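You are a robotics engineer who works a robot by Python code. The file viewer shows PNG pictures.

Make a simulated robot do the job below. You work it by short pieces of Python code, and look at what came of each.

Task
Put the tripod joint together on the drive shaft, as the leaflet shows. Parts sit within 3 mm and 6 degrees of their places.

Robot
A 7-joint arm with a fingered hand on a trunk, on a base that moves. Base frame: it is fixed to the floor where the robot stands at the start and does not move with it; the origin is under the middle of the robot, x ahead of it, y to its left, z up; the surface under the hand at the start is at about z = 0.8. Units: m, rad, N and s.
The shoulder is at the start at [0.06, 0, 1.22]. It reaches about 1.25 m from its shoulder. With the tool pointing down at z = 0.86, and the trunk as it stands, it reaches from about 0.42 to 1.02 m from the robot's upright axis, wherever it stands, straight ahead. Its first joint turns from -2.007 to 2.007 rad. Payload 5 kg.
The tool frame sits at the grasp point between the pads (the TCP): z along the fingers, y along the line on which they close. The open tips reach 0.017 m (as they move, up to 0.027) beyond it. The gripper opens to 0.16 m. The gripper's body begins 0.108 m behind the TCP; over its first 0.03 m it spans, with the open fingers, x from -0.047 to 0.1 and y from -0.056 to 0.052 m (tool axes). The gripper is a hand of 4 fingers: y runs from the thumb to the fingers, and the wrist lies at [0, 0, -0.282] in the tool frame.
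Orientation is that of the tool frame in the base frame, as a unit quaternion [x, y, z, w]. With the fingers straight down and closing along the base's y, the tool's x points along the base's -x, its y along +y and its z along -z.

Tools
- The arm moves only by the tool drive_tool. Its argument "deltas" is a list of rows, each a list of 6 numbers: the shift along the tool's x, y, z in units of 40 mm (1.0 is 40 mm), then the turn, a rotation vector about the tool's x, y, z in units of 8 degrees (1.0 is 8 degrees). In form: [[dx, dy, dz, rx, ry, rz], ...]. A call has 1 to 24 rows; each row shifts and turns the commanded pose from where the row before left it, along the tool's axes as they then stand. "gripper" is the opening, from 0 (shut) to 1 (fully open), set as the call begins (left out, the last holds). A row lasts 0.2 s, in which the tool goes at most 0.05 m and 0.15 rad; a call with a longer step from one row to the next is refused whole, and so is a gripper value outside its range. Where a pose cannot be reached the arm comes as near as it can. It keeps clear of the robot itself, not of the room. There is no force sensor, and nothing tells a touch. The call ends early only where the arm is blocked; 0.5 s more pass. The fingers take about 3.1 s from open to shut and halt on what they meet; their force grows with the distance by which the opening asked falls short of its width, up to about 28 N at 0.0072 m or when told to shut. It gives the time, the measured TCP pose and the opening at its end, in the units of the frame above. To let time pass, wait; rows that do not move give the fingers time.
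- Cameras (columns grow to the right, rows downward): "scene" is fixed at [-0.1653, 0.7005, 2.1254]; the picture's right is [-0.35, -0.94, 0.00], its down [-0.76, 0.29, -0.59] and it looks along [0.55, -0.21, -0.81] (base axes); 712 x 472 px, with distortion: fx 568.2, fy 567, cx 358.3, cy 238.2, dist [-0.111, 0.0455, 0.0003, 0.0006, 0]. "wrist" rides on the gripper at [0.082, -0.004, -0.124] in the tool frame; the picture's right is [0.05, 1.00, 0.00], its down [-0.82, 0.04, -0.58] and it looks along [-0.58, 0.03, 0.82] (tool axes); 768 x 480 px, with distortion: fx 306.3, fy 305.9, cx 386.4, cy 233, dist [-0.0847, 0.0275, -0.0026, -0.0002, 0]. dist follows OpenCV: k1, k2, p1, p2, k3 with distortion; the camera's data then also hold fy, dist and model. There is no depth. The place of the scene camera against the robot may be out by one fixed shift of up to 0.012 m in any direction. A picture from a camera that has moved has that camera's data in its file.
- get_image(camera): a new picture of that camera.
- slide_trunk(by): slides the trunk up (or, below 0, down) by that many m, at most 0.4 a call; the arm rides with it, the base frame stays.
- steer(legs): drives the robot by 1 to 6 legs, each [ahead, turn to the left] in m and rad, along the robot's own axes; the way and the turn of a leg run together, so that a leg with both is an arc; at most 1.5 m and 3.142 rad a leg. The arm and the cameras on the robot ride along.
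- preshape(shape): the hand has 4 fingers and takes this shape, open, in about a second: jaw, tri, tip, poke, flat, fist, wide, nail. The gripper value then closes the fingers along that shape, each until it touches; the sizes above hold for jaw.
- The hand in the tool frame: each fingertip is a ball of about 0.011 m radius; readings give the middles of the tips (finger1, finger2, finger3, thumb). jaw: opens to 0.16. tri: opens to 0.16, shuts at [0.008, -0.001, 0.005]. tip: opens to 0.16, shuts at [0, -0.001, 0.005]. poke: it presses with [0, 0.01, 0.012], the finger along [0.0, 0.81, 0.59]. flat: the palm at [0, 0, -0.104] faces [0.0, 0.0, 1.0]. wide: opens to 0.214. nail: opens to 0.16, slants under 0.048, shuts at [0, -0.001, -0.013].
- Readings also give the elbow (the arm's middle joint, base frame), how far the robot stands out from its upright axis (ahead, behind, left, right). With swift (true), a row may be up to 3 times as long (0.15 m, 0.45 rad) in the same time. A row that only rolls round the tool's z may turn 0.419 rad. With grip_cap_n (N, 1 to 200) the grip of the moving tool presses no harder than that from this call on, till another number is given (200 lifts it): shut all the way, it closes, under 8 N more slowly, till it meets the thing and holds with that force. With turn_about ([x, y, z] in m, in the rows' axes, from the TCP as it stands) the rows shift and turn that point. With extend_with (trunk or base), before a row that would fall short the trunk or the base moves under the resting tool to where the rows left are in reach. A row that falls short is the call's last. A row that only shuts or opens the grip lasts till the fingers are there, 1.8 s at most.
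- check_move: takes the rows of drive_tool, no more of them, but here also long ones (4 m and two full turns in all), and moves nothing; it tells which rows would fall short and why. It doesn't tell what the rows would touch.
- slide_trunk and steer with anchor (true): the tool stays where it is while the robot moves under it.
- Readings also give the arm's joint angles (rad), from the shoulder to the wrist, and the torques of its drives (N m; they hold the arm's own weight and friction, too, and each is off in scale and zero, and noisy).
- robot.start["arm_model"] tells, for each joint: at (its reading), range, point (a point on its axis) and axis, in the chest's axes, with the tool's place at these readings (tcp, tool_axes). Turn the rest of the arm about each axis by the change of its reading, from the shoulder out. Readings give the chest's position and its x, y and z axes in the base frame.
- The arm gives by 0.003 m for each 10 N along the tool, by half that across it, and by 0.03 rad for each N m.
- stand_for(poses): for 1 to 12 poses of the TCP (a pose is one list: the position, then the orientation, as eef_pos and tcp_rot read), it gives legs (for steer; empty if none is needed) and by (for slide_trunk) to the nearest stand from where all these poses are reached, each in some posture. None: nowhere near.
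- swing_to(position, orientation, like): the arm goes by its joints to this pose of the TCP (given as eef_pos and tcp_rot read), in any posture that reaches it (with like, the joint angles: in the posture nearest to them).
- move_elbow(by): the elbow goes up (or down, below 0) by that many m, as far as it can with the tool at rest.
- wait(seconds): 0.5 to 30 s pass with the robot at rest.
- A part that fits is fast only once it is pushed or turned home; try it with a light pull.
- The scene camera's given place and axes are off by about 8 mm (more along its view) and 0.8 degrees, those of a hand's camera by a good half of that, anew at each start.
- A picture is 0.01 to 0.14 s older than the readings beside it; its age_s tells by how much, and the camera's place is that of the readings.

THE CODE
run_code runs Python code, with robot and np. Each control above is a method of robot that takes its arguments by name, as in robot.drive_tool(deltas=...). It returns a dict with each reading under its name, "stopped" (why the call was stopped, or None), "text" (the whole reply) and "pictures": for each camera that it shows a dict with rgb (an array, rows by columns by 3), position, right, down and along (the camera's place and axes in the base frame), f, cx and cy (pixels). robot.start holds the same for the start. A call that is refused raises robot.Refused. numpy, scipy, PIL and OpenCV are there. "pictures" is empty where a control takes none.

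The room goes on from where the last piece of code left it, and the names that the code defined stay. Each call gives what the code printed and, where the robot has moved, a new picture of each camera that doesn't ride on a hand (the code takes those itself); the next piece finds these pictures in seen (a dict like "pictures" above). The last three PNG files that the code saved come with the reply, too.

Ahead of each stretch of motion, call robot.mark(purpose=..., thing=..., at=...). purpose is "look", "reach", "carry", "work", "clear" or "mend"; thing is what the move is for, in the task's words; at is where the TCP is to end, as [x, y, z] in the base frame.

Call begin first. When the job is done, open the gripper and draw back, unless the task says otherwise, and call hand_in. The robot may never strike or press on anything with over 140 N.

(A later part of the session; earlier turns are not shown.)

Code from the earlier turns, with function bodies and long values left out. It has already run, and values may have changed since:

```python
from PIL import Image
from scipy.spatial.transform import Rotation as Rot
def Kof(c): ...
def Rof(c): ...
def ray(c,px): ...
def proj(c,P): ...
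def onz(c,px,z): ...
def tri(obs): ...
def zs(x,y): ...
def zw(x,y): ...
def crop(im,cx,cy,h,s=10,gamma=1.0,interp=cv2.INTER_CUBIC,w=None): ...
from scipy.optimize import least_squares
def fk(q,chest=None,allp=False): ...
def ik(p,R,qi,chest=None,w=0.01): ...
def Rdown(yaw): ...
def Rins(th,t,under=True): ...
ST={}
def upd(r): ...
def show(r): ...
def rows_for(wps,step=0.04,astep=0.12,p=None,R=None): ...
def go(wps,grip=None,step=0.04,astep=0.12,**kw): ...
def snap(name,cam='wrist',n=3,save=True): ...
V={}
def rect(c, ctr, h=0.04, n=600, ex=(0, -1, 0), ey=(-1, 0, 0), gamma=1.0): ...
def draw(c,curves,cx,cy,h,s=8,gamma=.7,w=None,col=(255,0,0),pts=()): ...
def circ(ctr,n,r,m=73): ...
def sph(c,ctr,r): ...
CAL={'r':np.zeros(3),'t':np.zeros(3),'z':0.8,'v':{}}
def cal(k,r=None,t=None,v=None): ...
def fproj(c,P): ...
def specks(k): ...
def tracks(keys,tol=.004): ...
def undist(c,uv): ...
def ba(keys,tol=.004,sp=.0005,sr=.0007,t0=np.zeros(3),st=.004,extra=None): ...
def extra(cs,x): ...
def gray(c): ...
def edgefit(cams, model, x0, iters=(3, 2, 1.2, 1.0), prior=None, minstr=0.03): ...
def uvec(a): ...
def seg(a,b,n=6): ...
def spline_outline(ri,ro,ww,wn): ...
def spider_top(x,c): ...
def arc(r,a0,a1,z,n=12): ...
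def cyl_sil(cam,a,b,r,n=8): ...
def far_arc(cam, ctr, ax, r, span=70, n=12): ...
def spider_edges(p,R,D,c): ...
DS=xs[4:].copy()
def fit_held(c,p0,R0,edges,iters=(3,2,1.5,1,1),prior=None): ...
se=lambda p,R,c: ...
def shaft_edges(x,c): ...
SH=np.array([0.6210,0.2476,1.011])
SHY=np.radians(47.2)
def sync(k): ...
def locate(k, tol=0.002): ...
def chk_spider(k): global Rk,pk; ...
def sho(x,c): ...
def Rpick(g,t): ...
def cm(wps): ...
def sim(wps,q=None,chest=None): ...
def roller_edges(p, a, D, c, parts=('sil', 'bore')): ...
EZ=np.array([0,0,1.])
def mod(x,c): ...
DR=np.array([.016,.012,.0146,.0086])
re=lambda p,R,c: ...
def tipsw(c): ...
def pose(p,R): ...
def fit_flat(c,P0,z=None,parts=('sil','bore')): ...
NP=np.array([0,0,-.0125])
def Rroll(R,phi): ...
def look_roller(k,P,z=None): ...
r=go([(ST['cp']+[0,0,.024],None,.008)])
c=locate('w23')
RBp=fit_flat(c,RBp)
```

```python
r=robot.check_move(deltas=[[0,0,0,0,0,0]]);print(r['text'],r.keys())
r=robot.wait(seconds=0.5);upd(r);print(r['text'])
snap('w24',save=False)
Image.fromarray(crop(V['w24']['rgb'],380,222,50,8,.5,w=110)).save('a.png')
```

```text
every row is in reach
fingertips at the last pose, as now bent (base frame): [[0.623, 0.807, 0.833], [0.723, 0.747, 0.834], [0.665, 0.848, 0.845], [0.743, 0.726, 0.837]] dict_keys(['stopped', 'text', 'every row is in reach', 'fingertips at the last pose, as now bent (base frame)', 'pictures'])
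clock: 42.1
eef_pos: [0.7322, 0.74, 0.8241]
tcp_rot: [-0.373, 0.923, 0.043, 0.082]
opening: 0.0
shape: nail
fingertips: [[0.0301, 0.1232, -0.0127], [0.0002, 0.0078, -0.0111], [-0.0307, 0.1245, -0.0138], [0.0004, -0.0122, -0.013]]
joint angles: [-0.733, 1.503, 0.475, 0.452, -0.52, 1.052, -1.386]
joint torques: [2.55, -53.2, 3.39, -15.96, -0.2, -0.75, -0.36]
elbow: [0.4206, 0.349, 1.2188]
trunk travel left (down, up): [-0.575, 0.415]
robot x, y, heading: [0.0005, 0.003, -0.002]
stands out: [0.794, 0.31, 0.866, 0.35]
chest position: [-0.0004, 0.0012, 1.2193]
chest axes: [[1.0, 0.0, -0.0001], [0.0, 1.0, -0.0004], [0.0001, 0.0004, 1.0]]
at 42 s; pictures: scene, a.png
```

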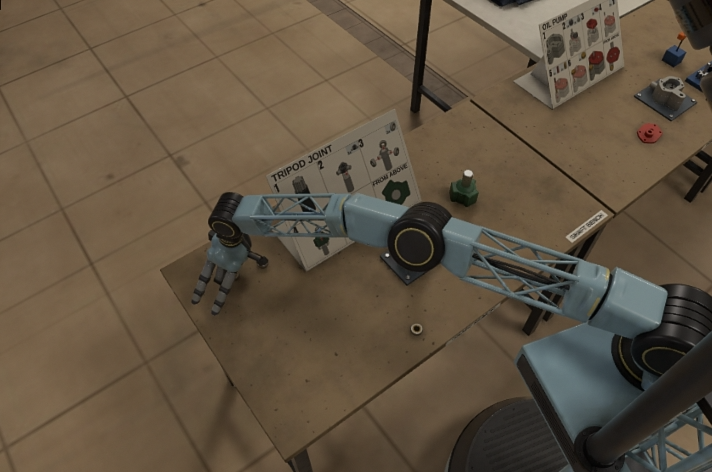

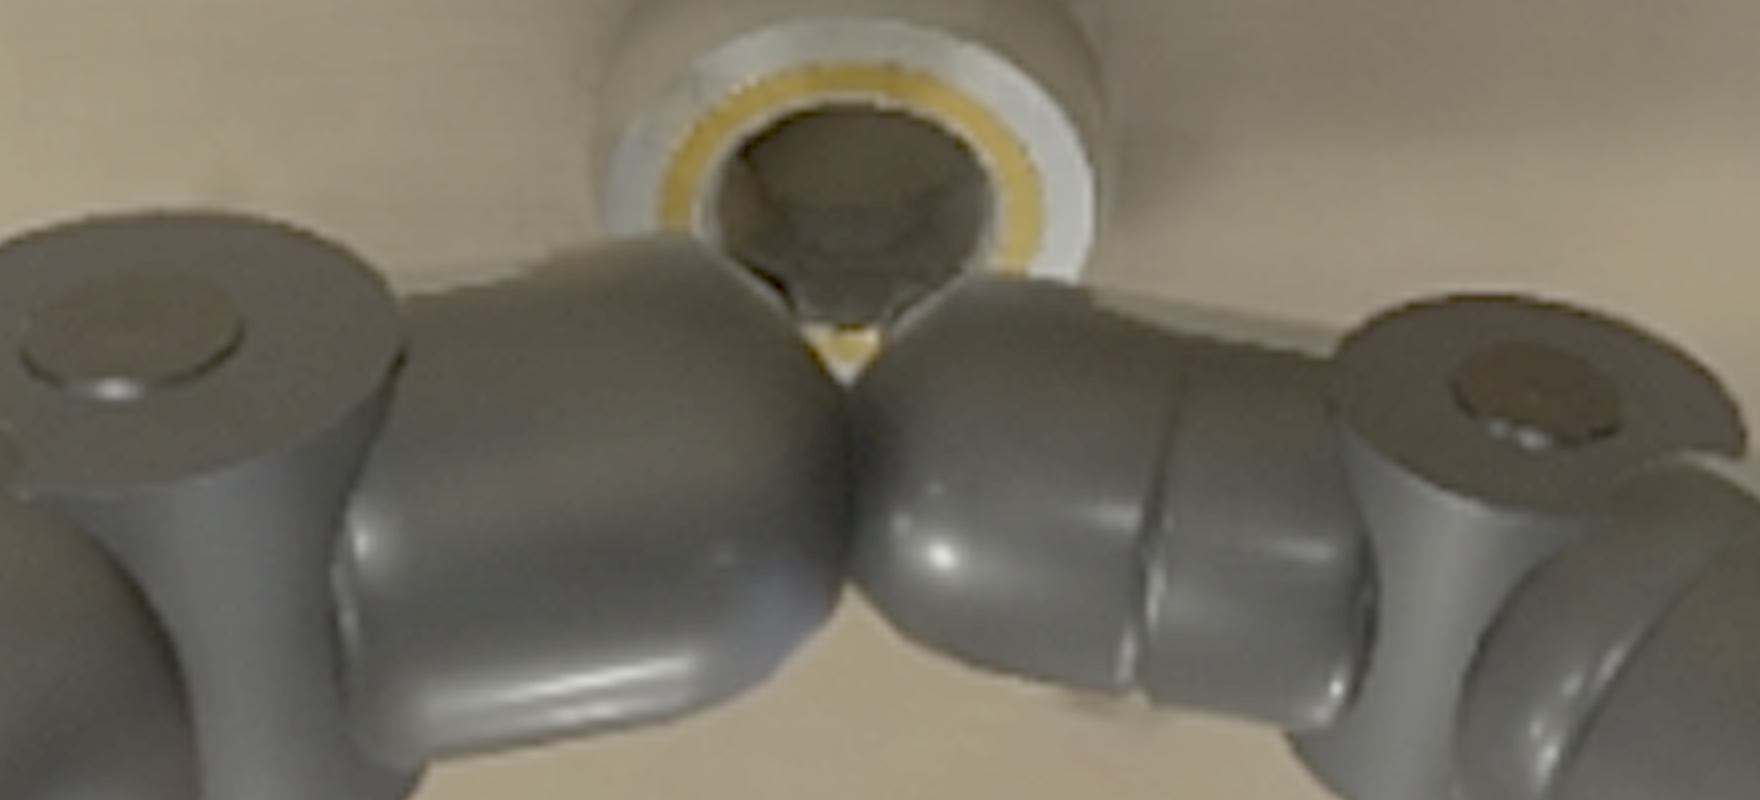

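```python
def jac(q):
    p,R=fk(q);J=np.zeros((6,7))
    for i in range(7):
        d=q.copy();d[i]+=1e-5;p2,R2=fk(d);J[:3,i]=(p2-p)/1e-5;J[3:,i]=Rot.from_matrix(R2@R.T).as_rotvec()/1e-5
    return J,R
free=(np.array([2.45,-49.86,-0.67,-16.65,-0.64,-0.73,-0.41])+np.array([2.76,-50.39,-0.38,-16.8,-0.63,-0.89,-0.35])+np.array([2.56,-50.31,-0.3,-16.35,-0.69,-1.0,-0.29]))/3+[0,-1,0,0,0,0,0]
for k,t in (('w15',[2.12,-41.33,0.2,-12.08,0.09,-0.65,-0.09]),('w16',[2.12,-38.29,1.23,-9.76,0.35,-0.55,-0.3])):
    J,R=jac(V[k]['q']);dT=np.array(t)-free;sg=np.array([.5,1,.5,.5,.15,.3,.08])
    for i,nm in enumerate(['f1','f2','f3','th']):
        rr=R@V[k]['tips'][i]-[0,0,.011];A=-(J[:3].T+J[3:].T@np.cross(rr,np.eye(3)).T)
        F=np.linalg.lstsq(A/sg[:,None],dT/sg,rcond=None)[0];print(k,nm,F.round(1),((A@F-dT)/sg).round(1))
for k in ['w15','w16','w20','w21']:
    c=cal(k);print(k,np.array(tipsw(c))[:,2].round(4))
Image.fromarray(np.vstack([V['w15']['rgb'][100:330],V['w16']['rgb'][100:330],V['w17']['rgb'][100:330]])).resize((1536,1380),Image.BICUBIC).save('a.png')
```

```text
w15 f1 [-5.  -9.3 15. ] [-1.7  1.4 -0.7 -3.4 -5.4 -0.7 -1.7]
w15 f2 [-2.4 -3.7 12.1] [-0.2  0.6  0.3 -0.8 -2.4 -0.5 -4.5]
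w15 f3 [ -7.8 -11.2  15.6] [ 0.   1.7 -1.3 -4.  -5.1 -0.3 -3.4]
w15 th [-0.3 -0.6 10. ] [ 0.7 -0.3  0.8  0.1  0.6 -0.  -1. ]
w16 f1 [-3.9 -8.7 18. ] [-3.1  1.7 -1.7 -3.9 -6.5 -0.4 -2.4]
w16 f2 [-0.4 -2.  14.4] [-1.1  0.9 -0.6 -0.7 -1.4  0.8 -1.6]
w16 f3 [ -6.7 -10.3  18.2] [-1.1  1.9 -2.5 -4.5 -6.3  0.5 -4.2]
w16 th [-0.2 -1.  13.9] [-0.2  0.5 -0.5 -0.8  0.3  0.4  1.1]
w15 [0.8163 0.8141 0.8454 0.8156]
w16 [0.81   0.8223 0.8414 0.8226]
w20 [0.8115 0.812  0.8223 0.8139]
w21 [0.811  0.8128 0.8219 0.8123]
at 42 s; pictures: a.png
```

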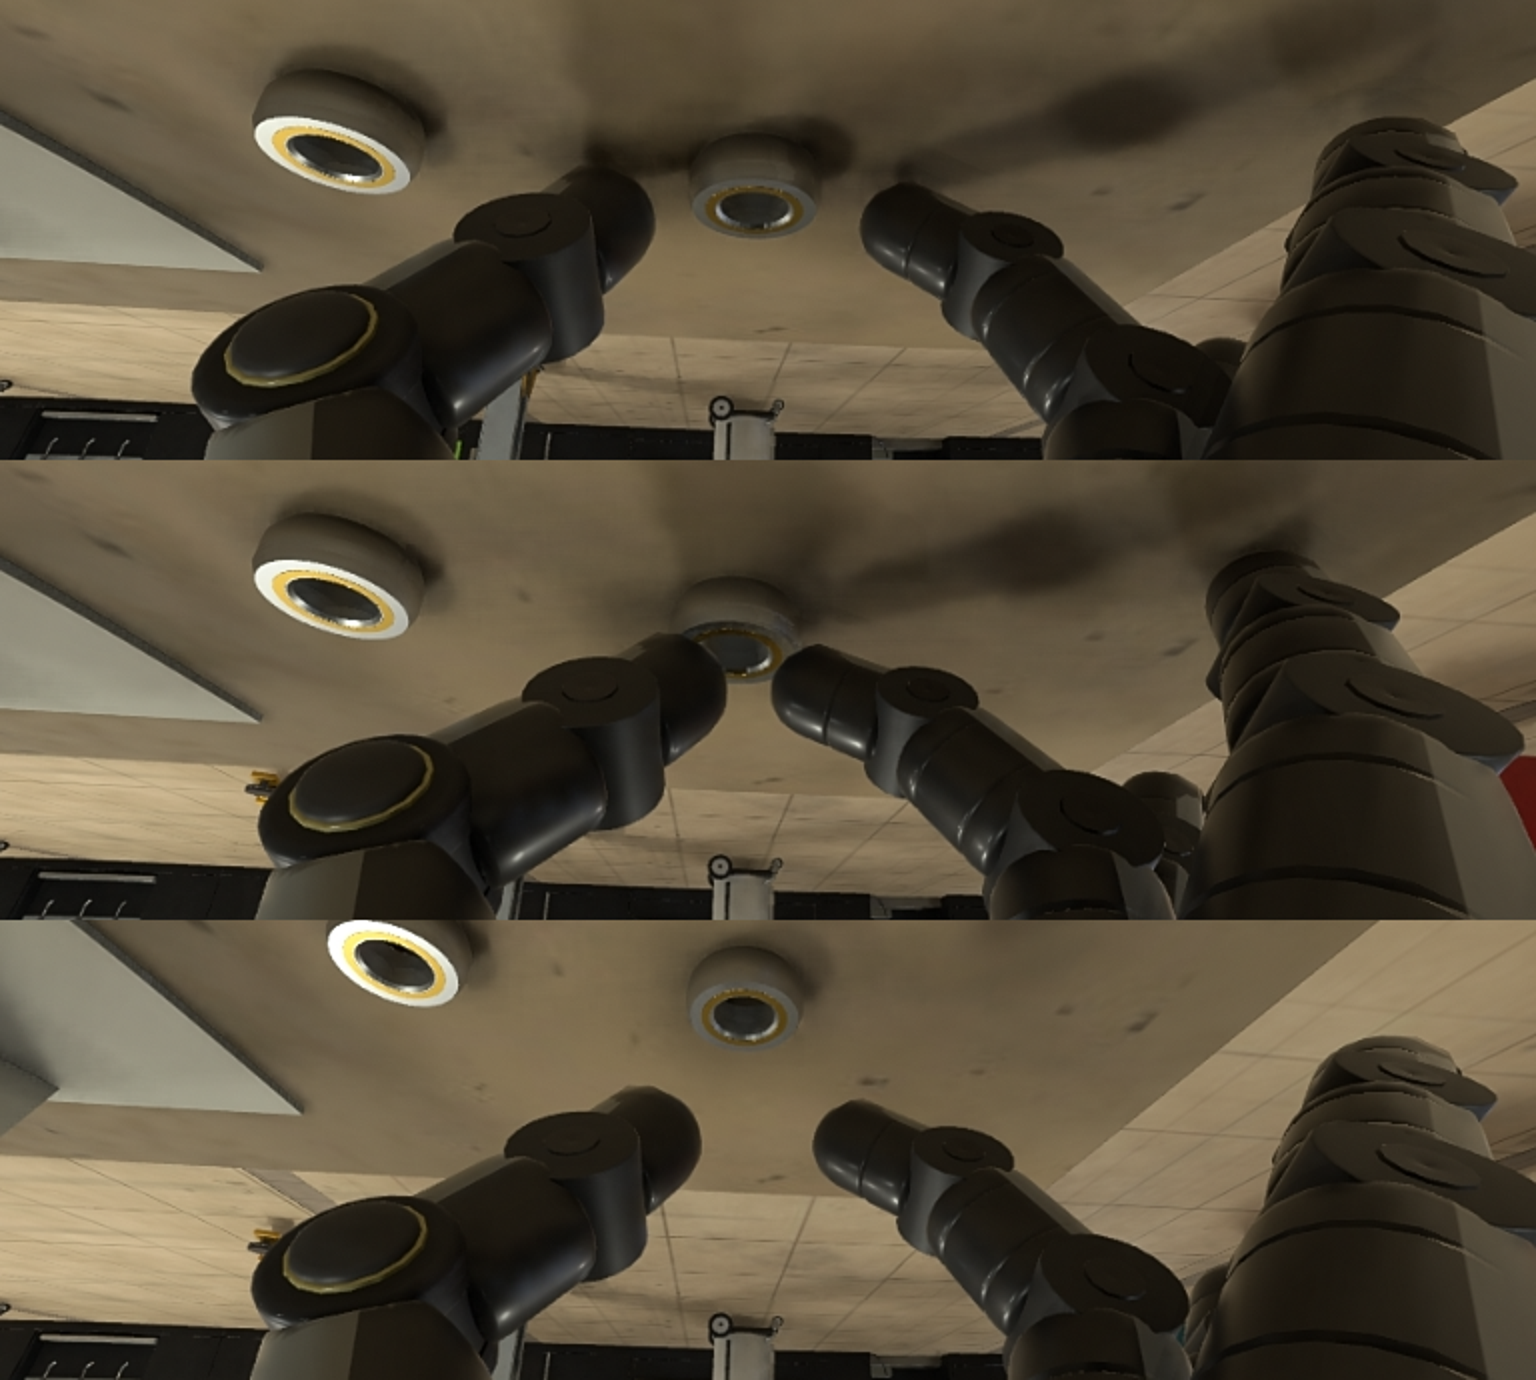

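```python
locate('w24');sync('w24')
RB=Rroll(Rpick(224,9.5),-1.5)
GB=np.r_[RBp[:2],CAL['z']+.0105]-RB@NP
robot.mark(purpose='mend',thing='roller',at=GB.tolist())
r=go([(ST['cp'],None)],grip=.042/.16,grip_cap_n=10);print(r['fingertips'])
r=go([(GB+[0,0,.008],RB,.008),(GB,None,.004)]);print(r['fingertips'])
RBp,d=look_roller('w25',RBp)
```

```text
w24 specks 72 med 0.11 v [ 0.35 -0.   -0.51  0.55  0.09 -1.36] cam-cmd [-0.2 -0.8 -1. ] [-0.03 -0.   -0.12]
t 43.5 stop None p [0.731  0.7403 0.822 ] dp(mm) [-1.3  0.1 -1. ] dR(deg) [ 0.1  -0.03 -0.04] open 0.0413
  q [-0.733  1.503  0.475  0.452 -0.52   1.052 -1.386] tq [2.75, -53.1, 3.47, -15.88, -0.19, -0.72, -0.34] chest [-0.0004  0.0012  1.2193]
[[0.03, 0.1251, -0.0151], [0.0001, 0.031, -0.0122], [-0.0297, 0.1252, -0.015], [0.0009, -0.0339, -0.0146]]
t 45.0 stop None p [0.7334 0.7404 0.8007] dp(mm) [0.4 0.2 2.3] dR(deg) [ 0.19 -0.18 -0.16] open 0.0419
  q [-0.771  1.616  0.492  0.244 -0.501  1.14  -1.452] tq [1.16, -50.97, 2.67, -14.71, 0.24, -0.76, -0.36] chest [-0.0006  0.0012  1.2193]
[[0.03, 0.1251, -0.0151], [0.0001, 0.031, -0.0122], [-0.0297, 0.1252, -0.015], [0.0002, -0.034, -0.0151]]
w25 specks 22 med 0.24 v [-0.41  0.43  0.47  0.08  0.56 -1.25] cam-cmd [ 1.  -0.2  1.1] [ 0.12 -0.1  -0.19]
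n 57 med 0.10171452833258068
roller [0.7317 0.7385 0.8062] tips [[0.6242, 0.8073, 0.8127], [0.7111, 0.7605, 0.8124], [0.6666, 0.8481, 0.8226], [0.756, 0.7133, 0.8135]] 
mid-roller mm [ 1.1644 -0.8733  6.7353]
at 45 s; pictures: scene, a.png
```

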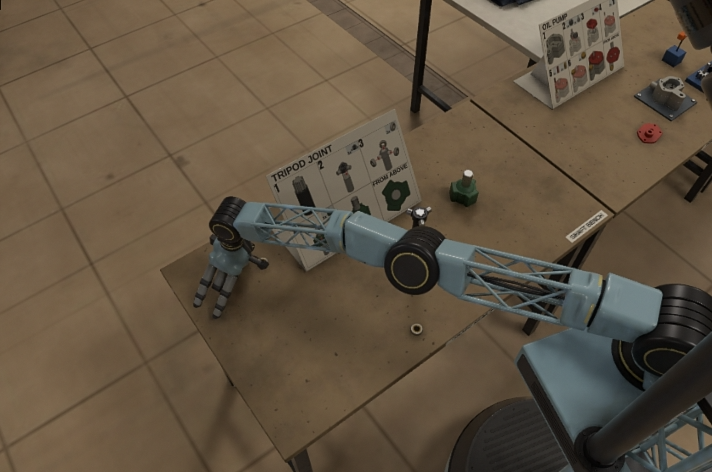

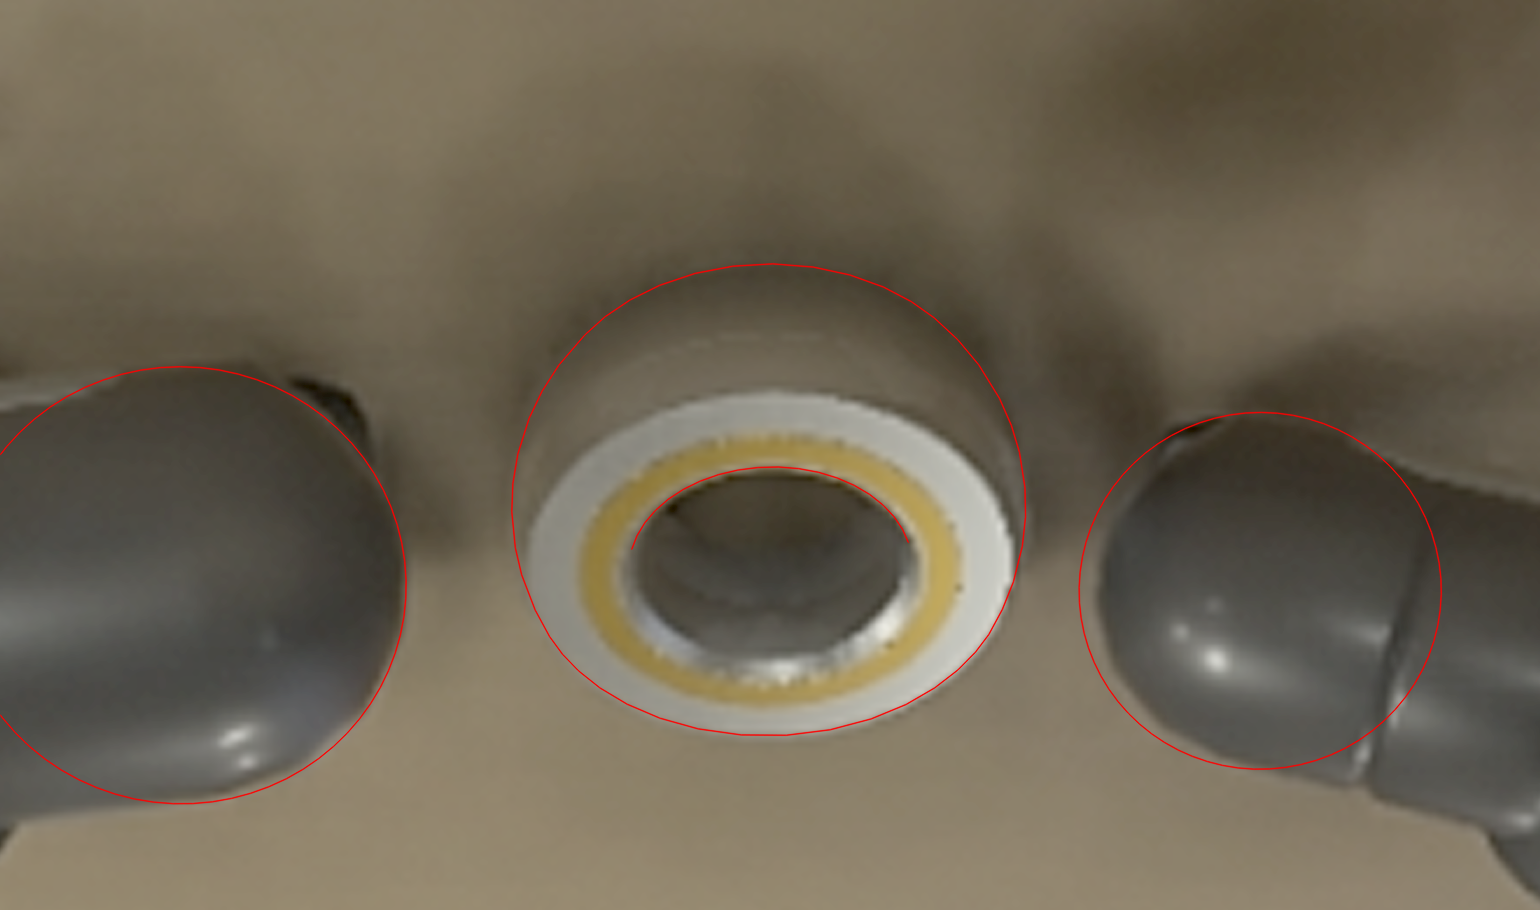

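```python
p=ST['cp']+[0,0,-.0012]
r=go([(p,None)]*5,grip=0,grip_cap_n=10);print(r['fingertips'])
snap('w26',save=False)
r=robot.wait(seconds=0.8);upd(r);show(r);print(r['fingertips'])
snap('w27',save=False)
Image.fromarray(np.vstack([crop(V[k]['rgb'],380,230,45,7,.6,w=110) for k in ['w26','w27']])).save('a.png')
```

```text
t 46.7 stop None p [0.7323 0.7416 0.7995] dp(mm) [-0.7  1.4  2.3] dR(deg) [ 0.48  0.31 -0.01] open 0.026
  q [-0.77   1.616  0.496  0.246 -0.497  1.14  -1.454] tq [3.42, -47.26, 1.07, -13.9, -0.81, -0.26, -0.43] chest [-0.0007  0.0009  1.2194]
[[0.0303, 0.1191, -0.0097], [0.0002, 0.0217, -0.0133], [-0.0304, 0.1106, -0.0043], [-0.0002, -0.0267, -0.0149]]
t 47.5 stop None p [0.7323 0.7415 0.7998] dp(mm) [-0.7  1.3  2.6] dR(deg) [ 0.61  0.61 -0.09] open 0.0256
  q [-0.768  1.616  0.499  0.246 -0.494  1.141 -1.456] tq [3.62, -46.93, 0.95, -13.73, -0.88, -0.23, -0.42] chest [-0.0007  0.0009  1.2193]
[[0.0301, 0.1167, -0.01], [-0.0004, 0.0217, -0.0119], [-0.0294, 0.1091, -0.0034], [-0.0001, -0.0267, -0.014]]
at 47 s; pictures: scene, a.png
```

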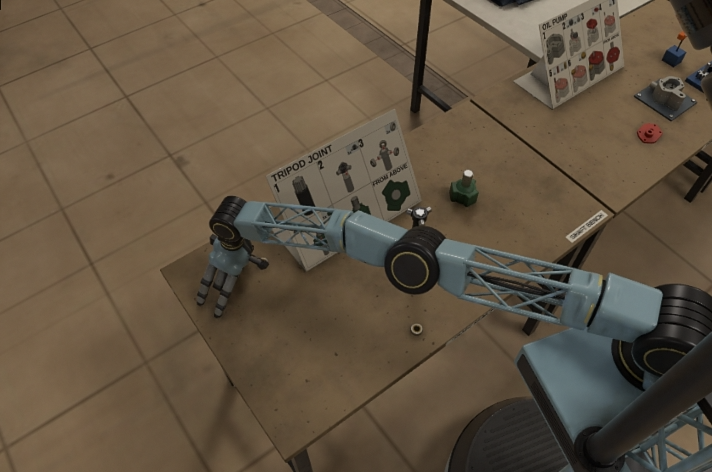

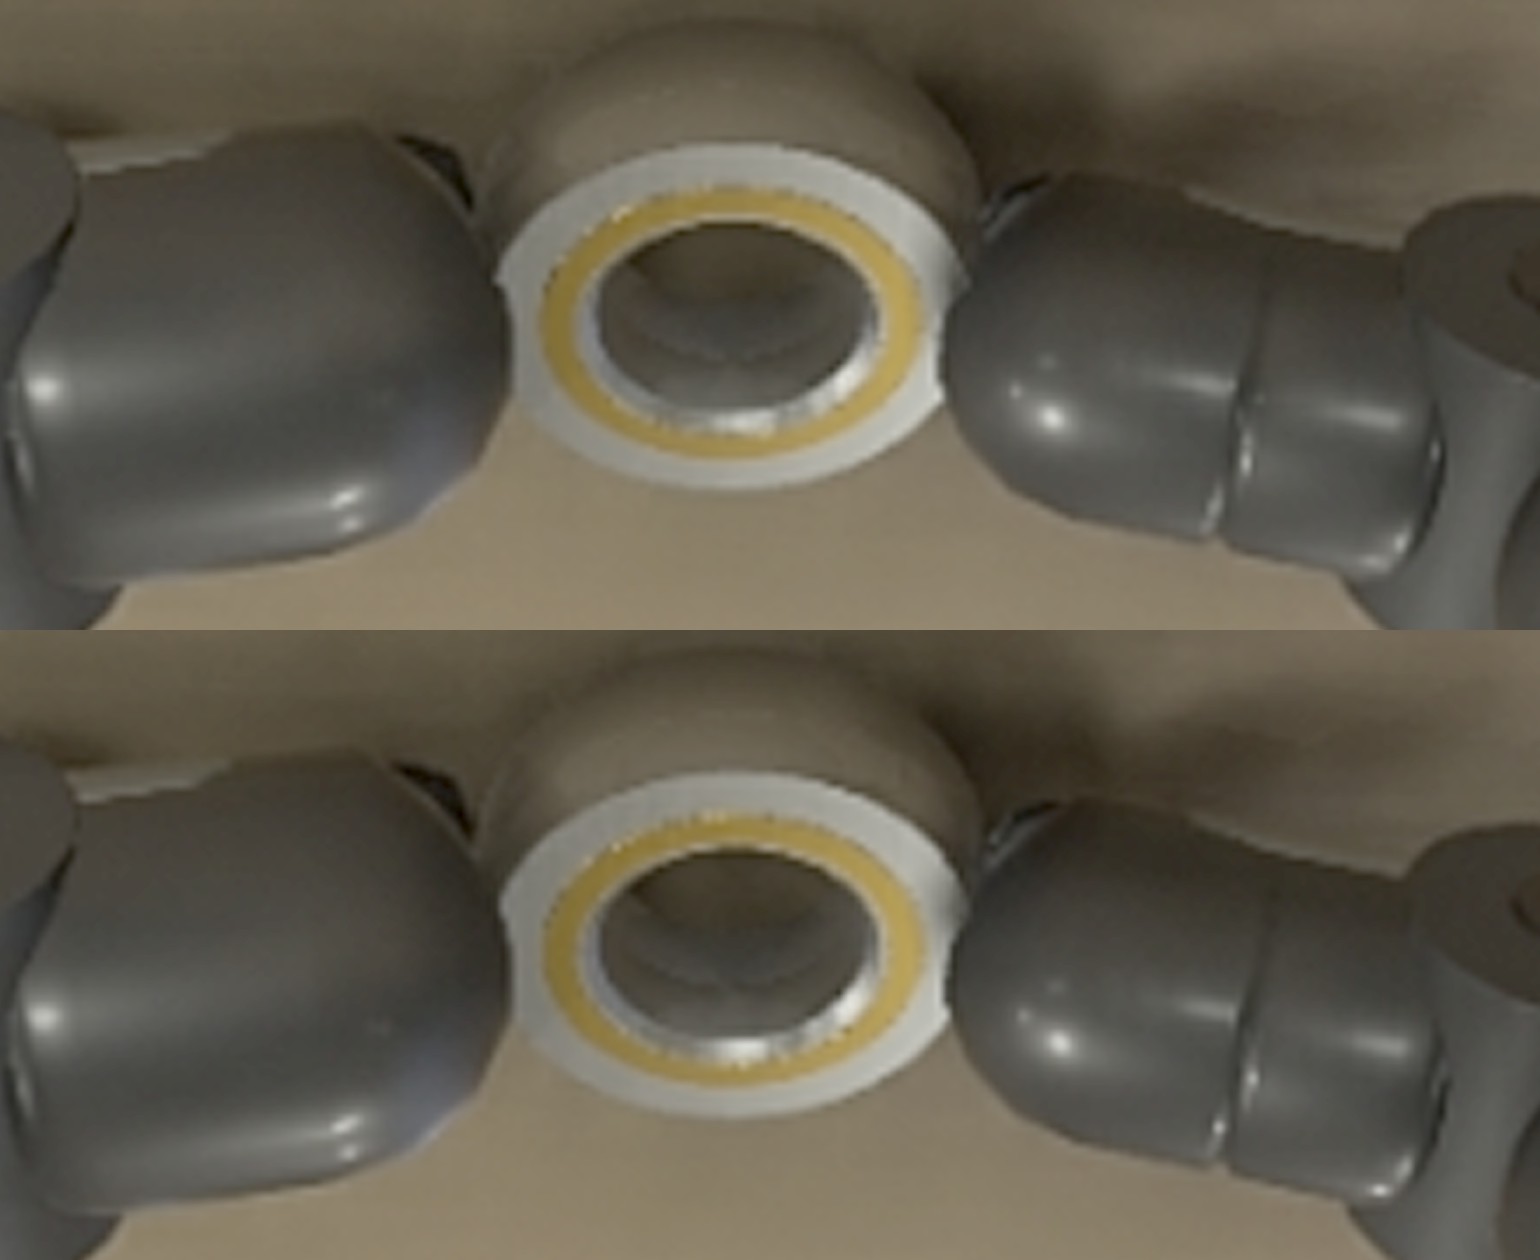

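```python
robot.mark(purpose='carry',thing='roller',at=(SH+[0,0,.005]).tolist())
r=go([(ST['cp']+[0,0,.008],None,.003),(ST['cp']+[-.001,-.001,.024],None,.008)]);print(r['fingertips'])
snap('w28',save=False)
Image.fromarray(np.vstack([crop(V[k]['rgb'],380,225,50,7,.6,w=110) for k in ['w27','w28']])).save('a.png')
```

```text
t 49.2 stop None p [0.7309 0.7399 0.8209] dp(mm) [-1.1  0.7 -0.3] dR(deg) [ 0.18 -0.18 -0.05] open 0.0221
  q [-0.742  1.529  0.48   0.396 -0.506  1.091 -1.408] tq [2.91, -53.09, 2.7, -16.62, -0.26, -0.68, -0.35] chest [-0.0003  0.0015  1.2193]
[[0.0298, 0.1019, 0.0005], [0.0007, 0.0207, -0.0104], [-0.0291, 0.1023, 0.001], [0.0002, -0.0251, -0.0139]]
at 49 s; pictures: scene, a.png
```

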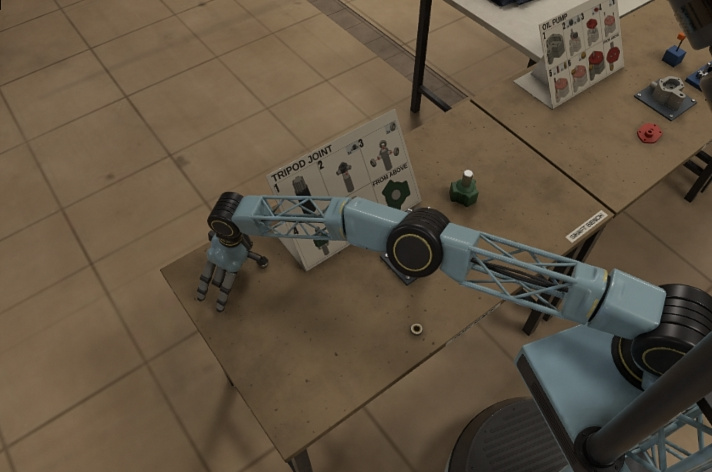

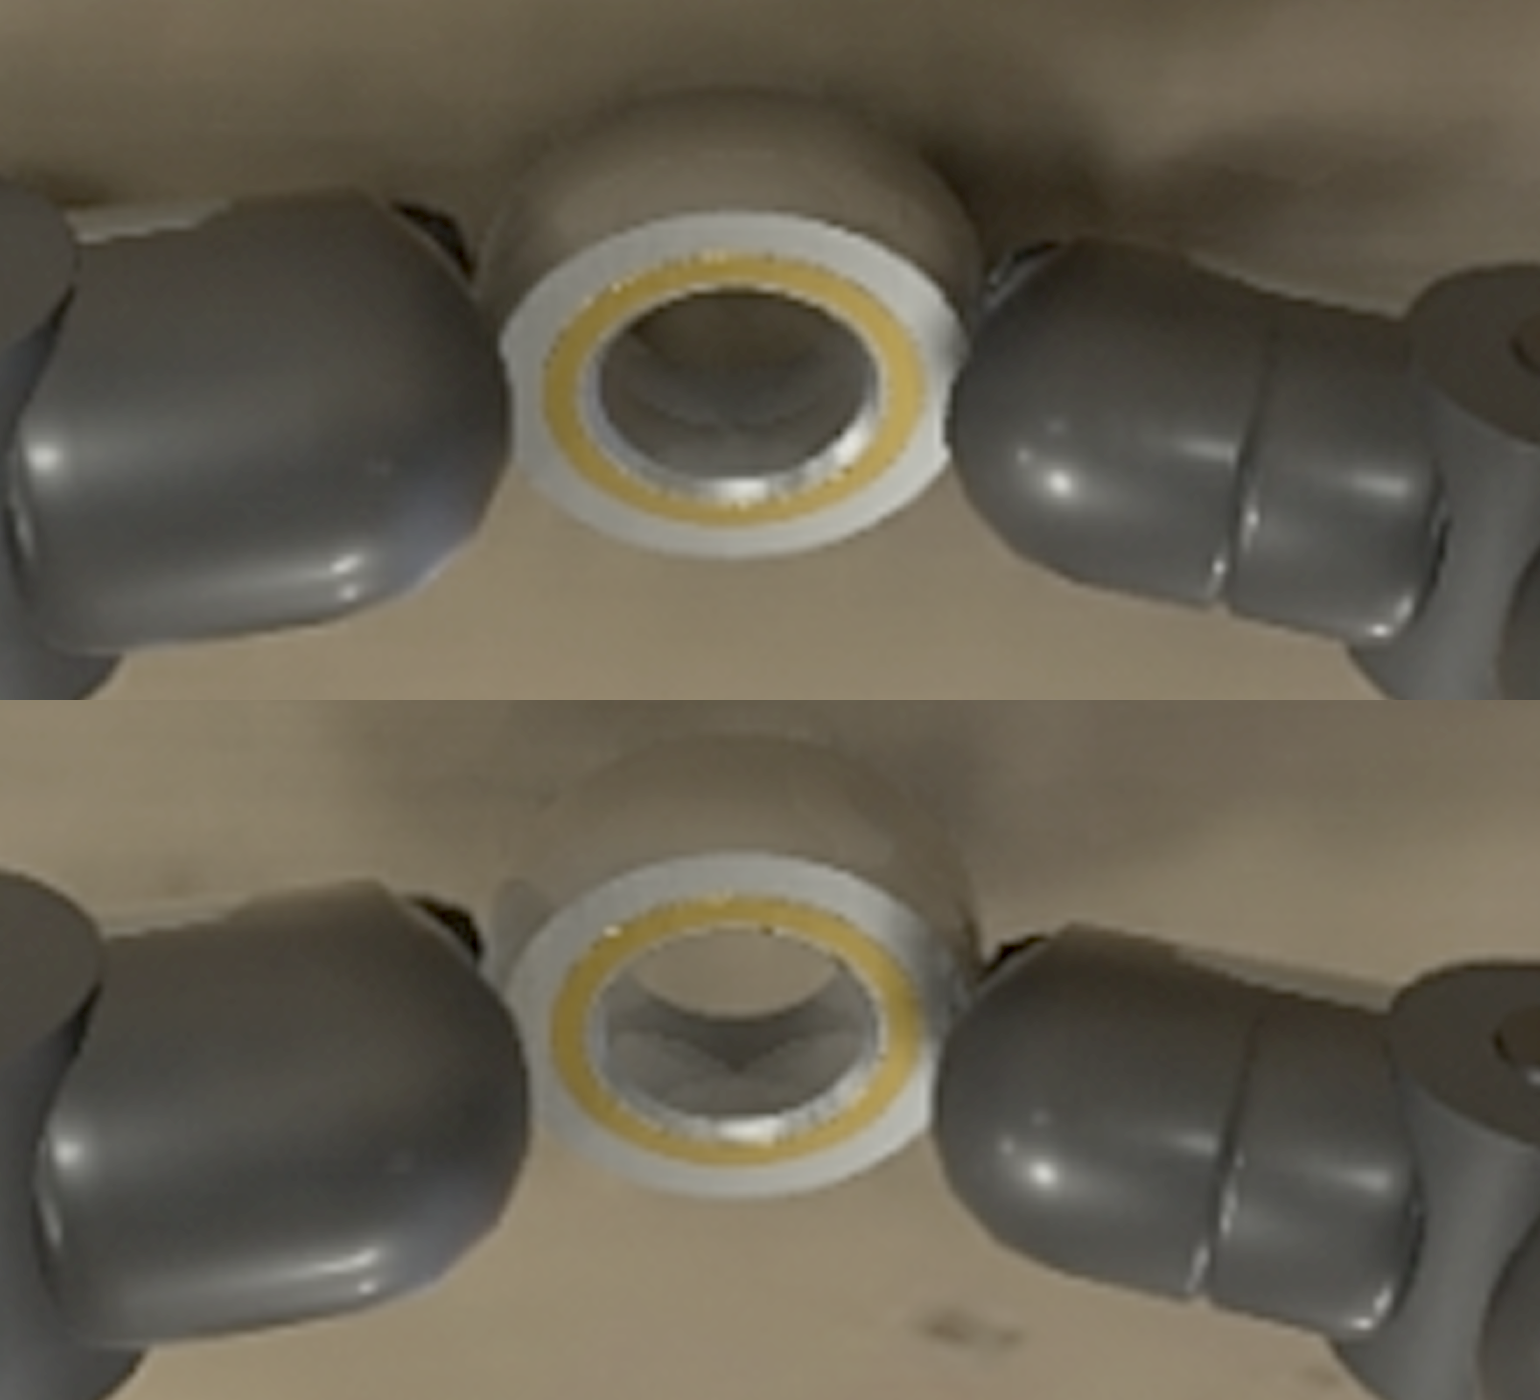

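```python
def fit_roller_held(c,p0,a0,iters=(4,3,2,1.2,1),parts=('sil','face','bore','back')):
    # p0,a0 in the tool frame
    b1=np.cross([0,1.,0],a0);b1/=np.linalg.norm(b1);b2=np.cross(a0,b1)
    def mod(x,c):
        a=a0+x[3]*b1+x[4]*b2;a=c['tR']@(a/np.linalg.norm(a));p=c['tp']+c['tR']@x[:3];d=c['position']-p
        if d@a<0:a=-a
        e1=d-a*(d@a);e1/=np.linalg.norm(e1);e2=np.cross(a,e1)
        ring=lambda r,h,a0,a1,n:p+h*a+r*(np.cos(np.radians(np.linspace(a0,a1,n)))[:,None]*e1+np.sin(np.radians(np.linspace(a0,a1,n)))[:,None]*e2)
        E=[]
        if 'sil' in parts:
            s=roller_edges(p,a,DR,c,('sil',))[0][0];j=np.argmax((s-p)@e1-(s-p)@a);E.append((s[np.arange(j-7,j+8)%47],0))
        if 'face' in parts:E+=[(ring(DR[2],.006,-62,62,20),0),(ring(DR[2],.006,130,230,20),0)]
        if 'bore' in parts:E+=[(ring(RBRASS,.006,0,360,50),0)]
        if 'back' in parts and (d@a)/np.linalg.norm(d)>.64:E+=[(ring(DR[3],-.005,150,210,10),0)]
        return E
    x=edgefit([c],mod,np.r_[p0,0,0],iters=iters,minstr=.02);a=a0+x[3]*b1+x[4]*b2
    return x[:3],a/np.linalg.norm(a),[p for p,_ in mod(x,c)]
c=cal('w25')
RBRASS=edgefit([c],lambda x,c:[(circ(np.r_[x[1:3],CAL['z']+.012],EZ,x[0]),0)],np.r_[.0115,RBp[:2]],iters=(1.5,1))[0];print('brass',RBRASS)
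p0=c['tR'].T@(RBp-c['tp']);a0=-c['tR'].T@EZ
p1,a1,cur=fit_roller_held(c,p0,a0);print('on table',p0*1e3,a0,'fit',p1*1e3,a1)
pr,ar=p1+[0,-.001,0],a1
for k in ['w27','w28']:
    pr,ar,cur=fit_roller_held(cal(k),pr+([0,0,.003] if k=='w28' else 0),ar);print(k,pr*1e3,ar)
r=robot.wait(seconds=1.0);upd(r);print(r['opening'],r['fingertips'])
snap('w29',save=False);pr,ar,cur=fit_roller_held(cal('w29'),pr,ar);print(pr*1e3,ar)
Image.fromarray(draw(cal('w29'),cur,380,215,50,7,.6,w=110)).save('a.png')
```

```text
n 73 med 0.09843931103361805
brass 0.011681810315547258
n 104 med 0.10274261566735825
on table [ 1.5126  0.7609 -7.0141] [ 0.1678 -0.0261  0.9855] fit [ 1.6037  0.7202 -7.1804] [ 0.1723 -0.0267  0.9847]
n 99 med 0.09671438614391169
w27 [ 1.6254 -1.5668 -6.8028] [ 0.1703 -0.0398  0.9846]
Traceback (most recent call last):
  File "code41", line 25, in <module>
    pr,ar,cur=fit_roller_held(cal(k),pr+([0,0,.003] if k=='w28' else 0),ar);print(k,pr*1e3,ar)
              ~~~~~~~~~~~~~~~^^^^^^^^^^^^^^^^^^^^^^^^^^^^^^^^^^^^^^^^^^^^^^
  File "code41", line 17, in fit_roller_held
    x=edgefit([c],mod,np.r_[p0,0,0],iters=iters,minstr=.02);a=a0+x[3]*b1+x[4]*b2
  File "code12", line 32, in edgefit
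    s=least_squares(f,x,x_scale=1e-3);x=s.x
ValueError: operands could not be broadcast together with shapes (82,) (72,)
at 49 s; pictures: none, as the robot has not moved
```

```python
def roller_vis(p,a,c,parts):
    d=c['position']-p
    if d@a<0:a=-a
    e1=d-a*(d@a);e1/=np.linalg.norm(e1);e2=np.cross(a,e1)
    ring=lambda r,h,a0,a1,n:p+h*a+r*(np.cos(np.radians(np.linspace(a0,a1,n)))[:,None]*e1+np.sin(np.radians(np.linspace(a0,a1,n)))[:,None]*e2)
    E=[]
    if 'sil' in parts:
        s=roller_edges(p,a,DR,c,('sil',))[0][0];s=s[:47];j=12 if (s[12]-p)@(e1-a)>(s[35]-p)@(e1-a) else 35;E.append((s[np.arange(j-8,j+9)%47],0))
    if 'face' in parts:E+=[(ring(DR[2],.006,-62,62,20),0),(ring(DR[2],.006,130,230,20),0)]
    if 'bore' in parts:E+=[(ring(RBRASS,.006,0,360,50),0)]
    if 'back' in parts:E+=[(ring(DR[3],-.005,150,210,10),0)]
    return E
def fit_roller_held(c,p0,a0,iters=(2.5,2,1.2,1),parts=('sil','face','bore')):
    b1=np.cross([0,1.,0],a0);b1/=np.linalg.norm(b1);b2=np.cross(a0,b1)
    def mod(x,c):
        a=a0+x[3]*b1+x[4]*b2;return roller_vis(c['tp']+c['tR']@x[:3],c['tR']@(a/np.linalg.norm(a)),c,parts)
    x=edgefit([c],mod,np.r_[p0,0,0],iters=iters,minstr=.02);a=a0+x[3]*b1+x[4]*b2
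    return x[:3],a/np.linalg.norm(a),[p for p,_ in mod(x,c)]
def init_roller(c,px,p0,a0):
    # slide the guess along the axis and y so that the face centre lands on pixel px
    f=lambda x:(fproj(c,c['tp']+c['tR']@(p0+x[0]*a0+[0,x[1],0]-.006*a0))[0][0]-px)
    x=least_squares(f,[0,0],x_scale=1e-3).x;return p0+x[0]*a0+[0,x[1],0]
c=cal('w28');pr,ar,cur=fit_roller_held(c,init_roller(c,(270+736/7,175+331/7),pr,ar),ar);print(pr*1e3,ar)
r=robot.wait(seconds=1.0);upd(r);print(r['opening'],r['fingertips'])
snap('w29',save=False);pr,ar,cur=fit_roller_held(cal('w29'),pr,ar);print(pr*1e3,ar)
Image.fromarray(draw(cal('w29'),cur,380,215,50,7,.6,w=110)).save('a.png')
```

```text
n 93 med 0.10018647685109114
[ 2.7644 -1.4435 -1.9076] [ 0.1764 -0.031   0.9838]
0.0221 [[0.0298, 0.1019, 0.0005], [0.0007, 0.0207, -0.0104], [-0.0291, 0.1023, 0.001], [0.0002, -0.0251, -0.0139]]
n 96 med 0.09631902516858559
[ 2.7455 -1.449  -1.8879] [ 0.1764 -0.0328  0.9838]
at 50 s; pictures: scene, a.png
```

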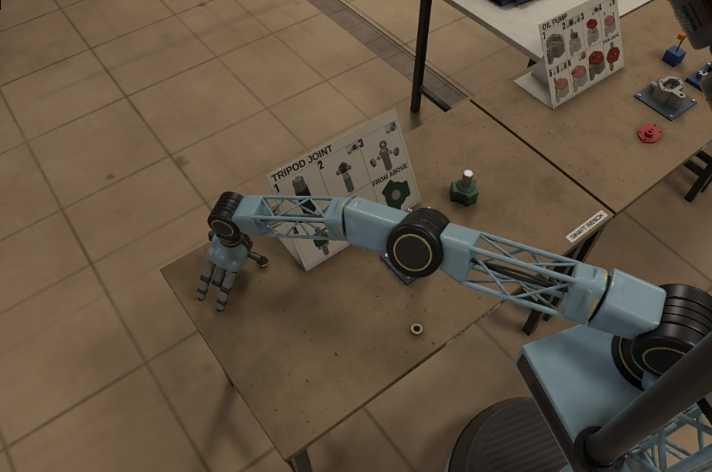

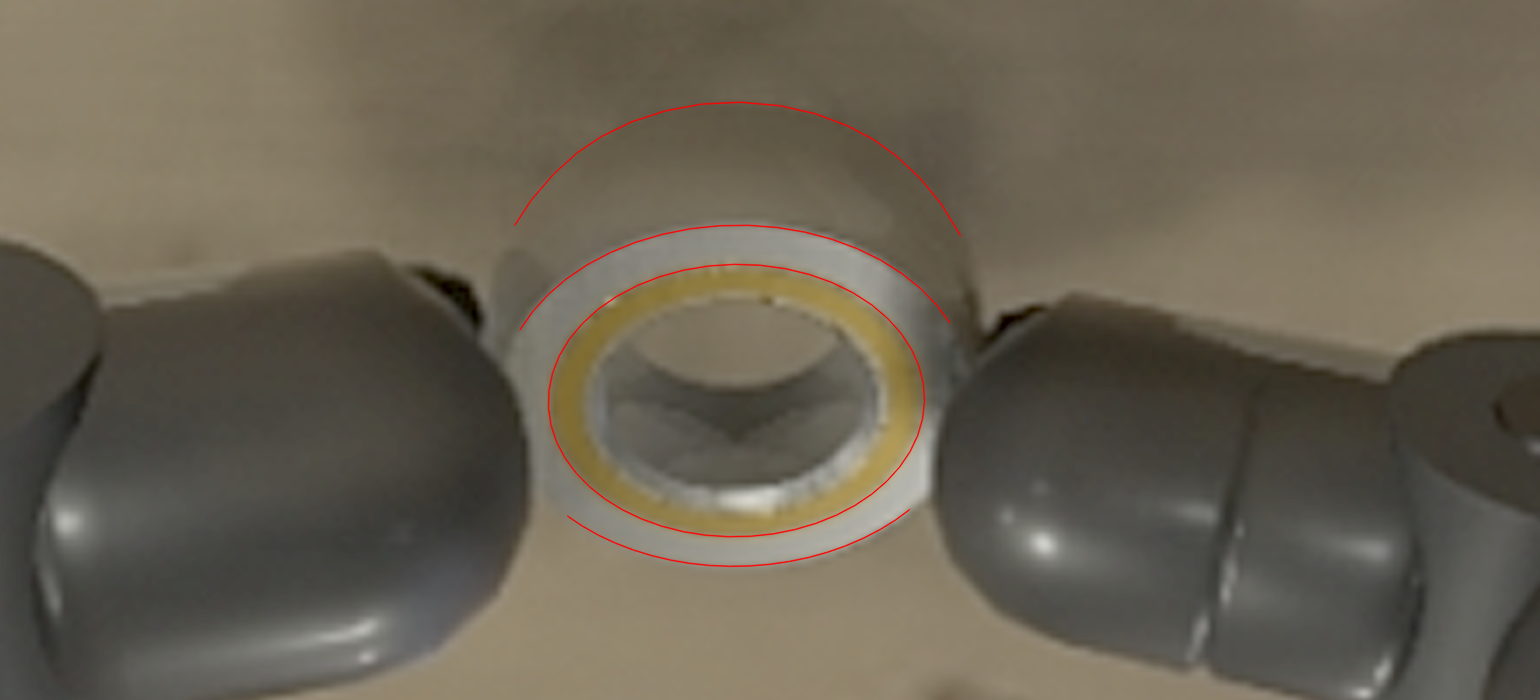

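```python
c1,c6,c7,c13=[cal(k) for k in ['w1','w6','w7','w13']]
x=edgefit([c1,c6,c7,c13],shaft_edges,np.r_[SH+[.0008,0,-.0025],SHY,.0099,.0125,.0059,.0029],iters=(2,1.5,1,.7));print(x,np.degrees(x[3]))
SH=x[:3]+[0,0,.0005]
se2=lambda p,R,c:[e for i,e in enumerate(spider_edges(p,R,DS,c)) if i not in ()]
x=edgefit([c13],lambda x,c:se(np.r_[x[:2],SH[2]-.0134],Rot.from_euler('z',x[2]).as_matrix(),c),np.r_[SH[:2],SHY],iters=(1.5,1,1));print(x,np.degrees(x[2]))
SPC=np.r_[x[:2],SH[2]-.0134];SPY=x[2]
def align(R,a_t,a_w):
    v=R@a_t;ax=np.cross(v,a_w);s=np.linalg.norm(ax);return Rot.from_rotvec(ax/max(s,1e-12)*np.arctan2(s,v@a_w)).as_matrix()@R
locate('w29');sync('w29')
Rs=align(Rpick(227.2,10),ar,-EZ);Pset=SH+[0,0,.006]-Rs@pr
robot.mark(purpose='carry',thing='roller',at=Pset.tolist())
p=ST['cp']
r=go([(p+[-.008,-.005,.018],None,.02),([.66,.67,.93],None,.038),([.612,.48,1.05],Rs,.042),(Pset+[0,.05,.035],None,.04),(Pset+[0,.012,.022],None,.025),(Pset+[0,0,.008],None,.012)]);print(r['fingertips'])
def held(k,show=True,extra=lambda c:[],box=(380,205,70,7,110)):
    global pr,ar
    snap(k,save=False);c=locate(k);pr,ar,cur=fit_roller_held(c,pr,ar);P=c['tp']+c['tR']@pr;A=c['tR']@ar
    print('in hand',pr*1e3,ar,'world',P,A)
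    if show: Image.fromarray(draw(c,cur+extra(c),*box[:4],.6,w=box[4])).save('a.png')
    return P,A
spx=lambda c:[p for p,_ in se(SPC,Rot.from_euler('z',SPY).as_matrix(),c)]+[p for p,_ in shaft_edges(np.r_[SH-[0,0,.0006],SHY,.01,.0128,.0065,.0035],c)]
P,A=held('w30',extra=spx);print((P-SH)*1e3)
```

```text
n 283 med 0.19497874615125013
[0.6217 0.2477 1.0084 0.8223 0.0099 0.0124 0.0059 0.0028] 47.11333313890597
n 101 med 0.1997192012634952
[0.6215 0.2475 0.8274] 47.406409456217844
w29 specks 38 med 0.25 v [ 0.38 -0.5  -0.54  0.57 -1.67 -0.99] cam-cmd [-0.8  0.6 -0.6] [ 0.09 -0.12 -0.01]
t 54.9 stop None p [0.6205 0.2512 1.023 ] dp(mm) [-2.2  0.2  1.4] dR(deg) [ 0.1   0.25 -0.16] open 0.0212
  q [ 0.131  0.552  0.618  2.035 -0.41   0.529 -1.653] tq [2.58, -28.57, 4.67, -12.83, -0.25, -0.73, -0.32] chest [-0.0003  0.001   1.2193]
[[0.0298, 0.1019, 0.0005], [0.0007, 0.0207, -0.0104], [-0.0295, 0.1012, 0.0001], [0.0002, -0.0251, -0.0139]]
w30 specks 70 med 0.08 v [ 0.32  1.56 -0.45  0.97 -0.76 -0.11] cam-cmd [-2.1 -0.3  0.7] [-0.    0.15 -0.06]
n 92 med 0.1014402384489555
in hand [ 2.4289 -1.2626 -1.5439] [ 0.1778 -0.0468  0.9829] world [0.6198 0.2478 1.0233] [ 0.0066 -0.0108 -0.9999]
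[-1.9654  0.1237 14.4662]
at 55 s; pictures: scene, a.png
```

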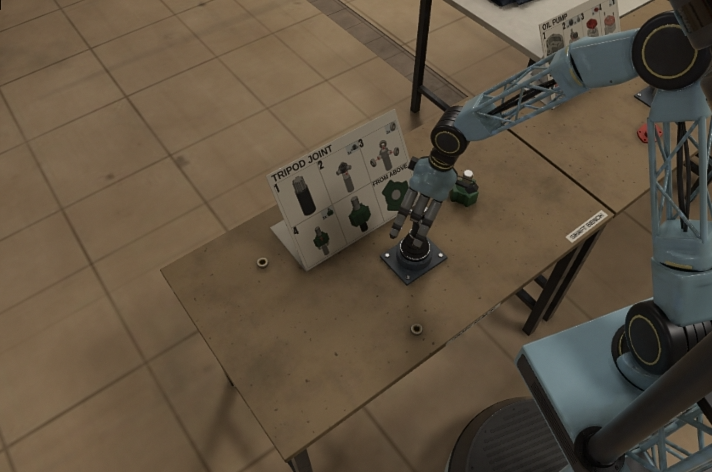

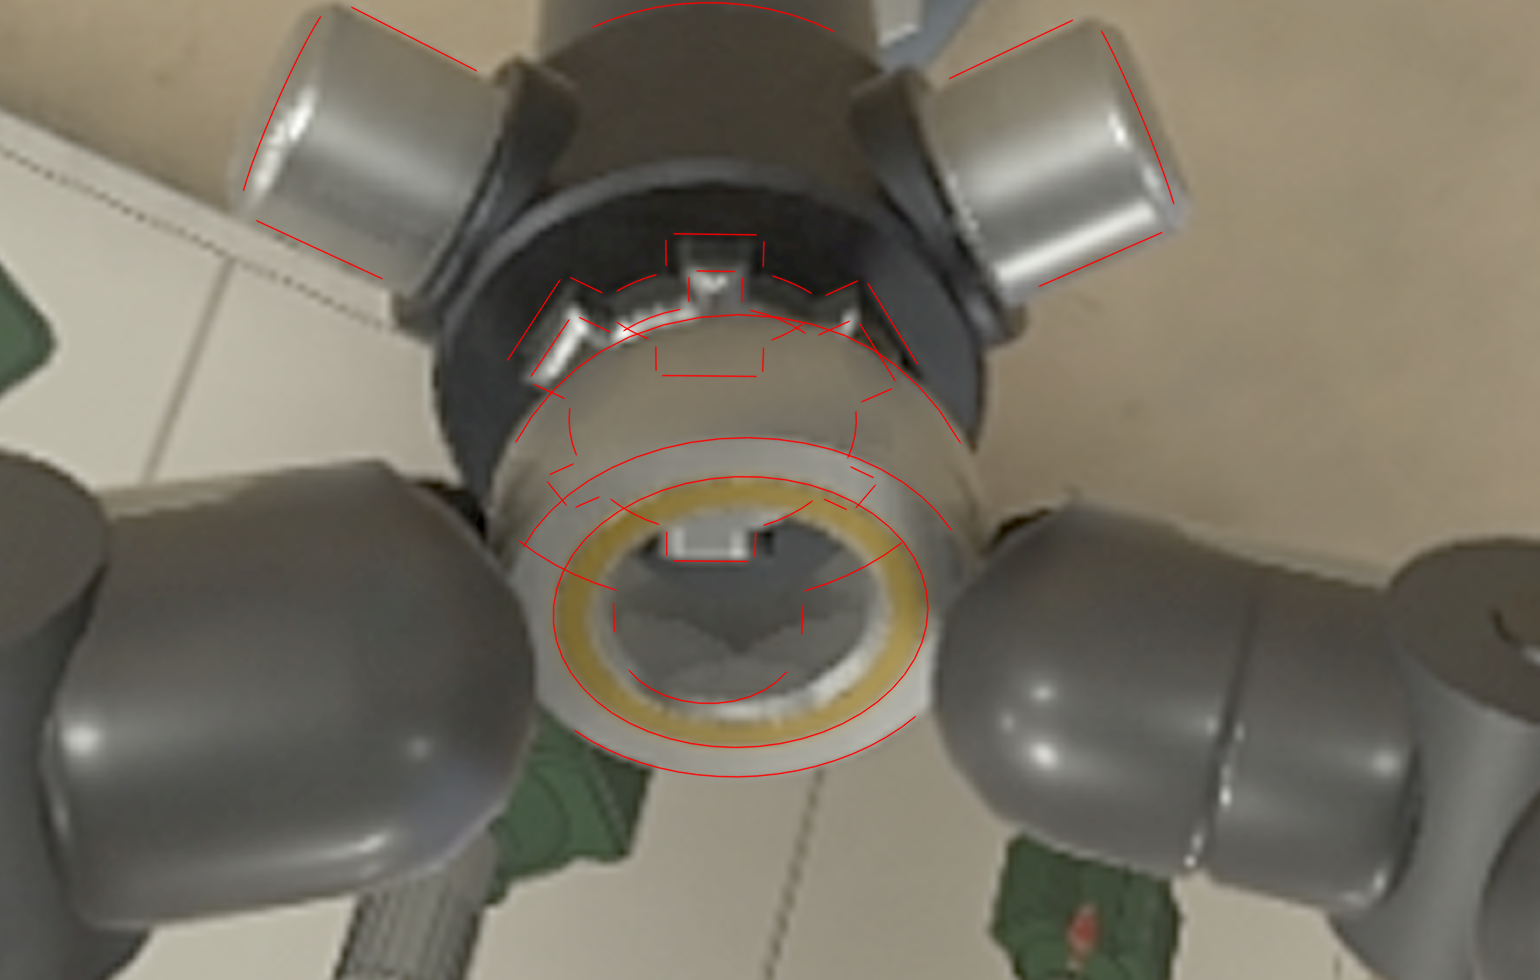

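```python
sync('w30')
Pset=SH+[0,0,.006]-ST['cR']@pr
r=go([(Pset+[0,0,.003],None,.003),(Pset+[0,0,-.0005],None,.002)])
P,A=held('w31',extra=spx);print((P-SH)*1e3)
```

```text
t 56.0 stop None p [0.6237 0.2513 1.0138] dp(mm) [1.1 0.7 0.5] dR(deg) [ 0.1  0.1 -0.1] open 0.0213
  q [ 0.119  0.567  0.606  2.03  -0.422  0.52  -1.646] tq [2.54, -28.28, 5.3, -12.07, -0.11, -0.64, -0.4] chest [-0.0004  0.0009  1.2194]
w31 specks 62 med 0.06 v [-0.43  0.71 -0.13 -0.48 -0.6  -0.38] cam-cmd [0.6 0.7 0.8] [-0.03  0.02 -0.01]
n 94 med 0.11760418146912838
in hand [ 2.1507 -1.2618 -1.2735] [ 0.1777 -0.0433  0.9831] world [0.6226 0.2487 1.015 ] [ 0.0037 -0.0088 -1.    ]
[0.8579 0.9492 6.1019]
at 56 s; pictures: scene, a.png
```

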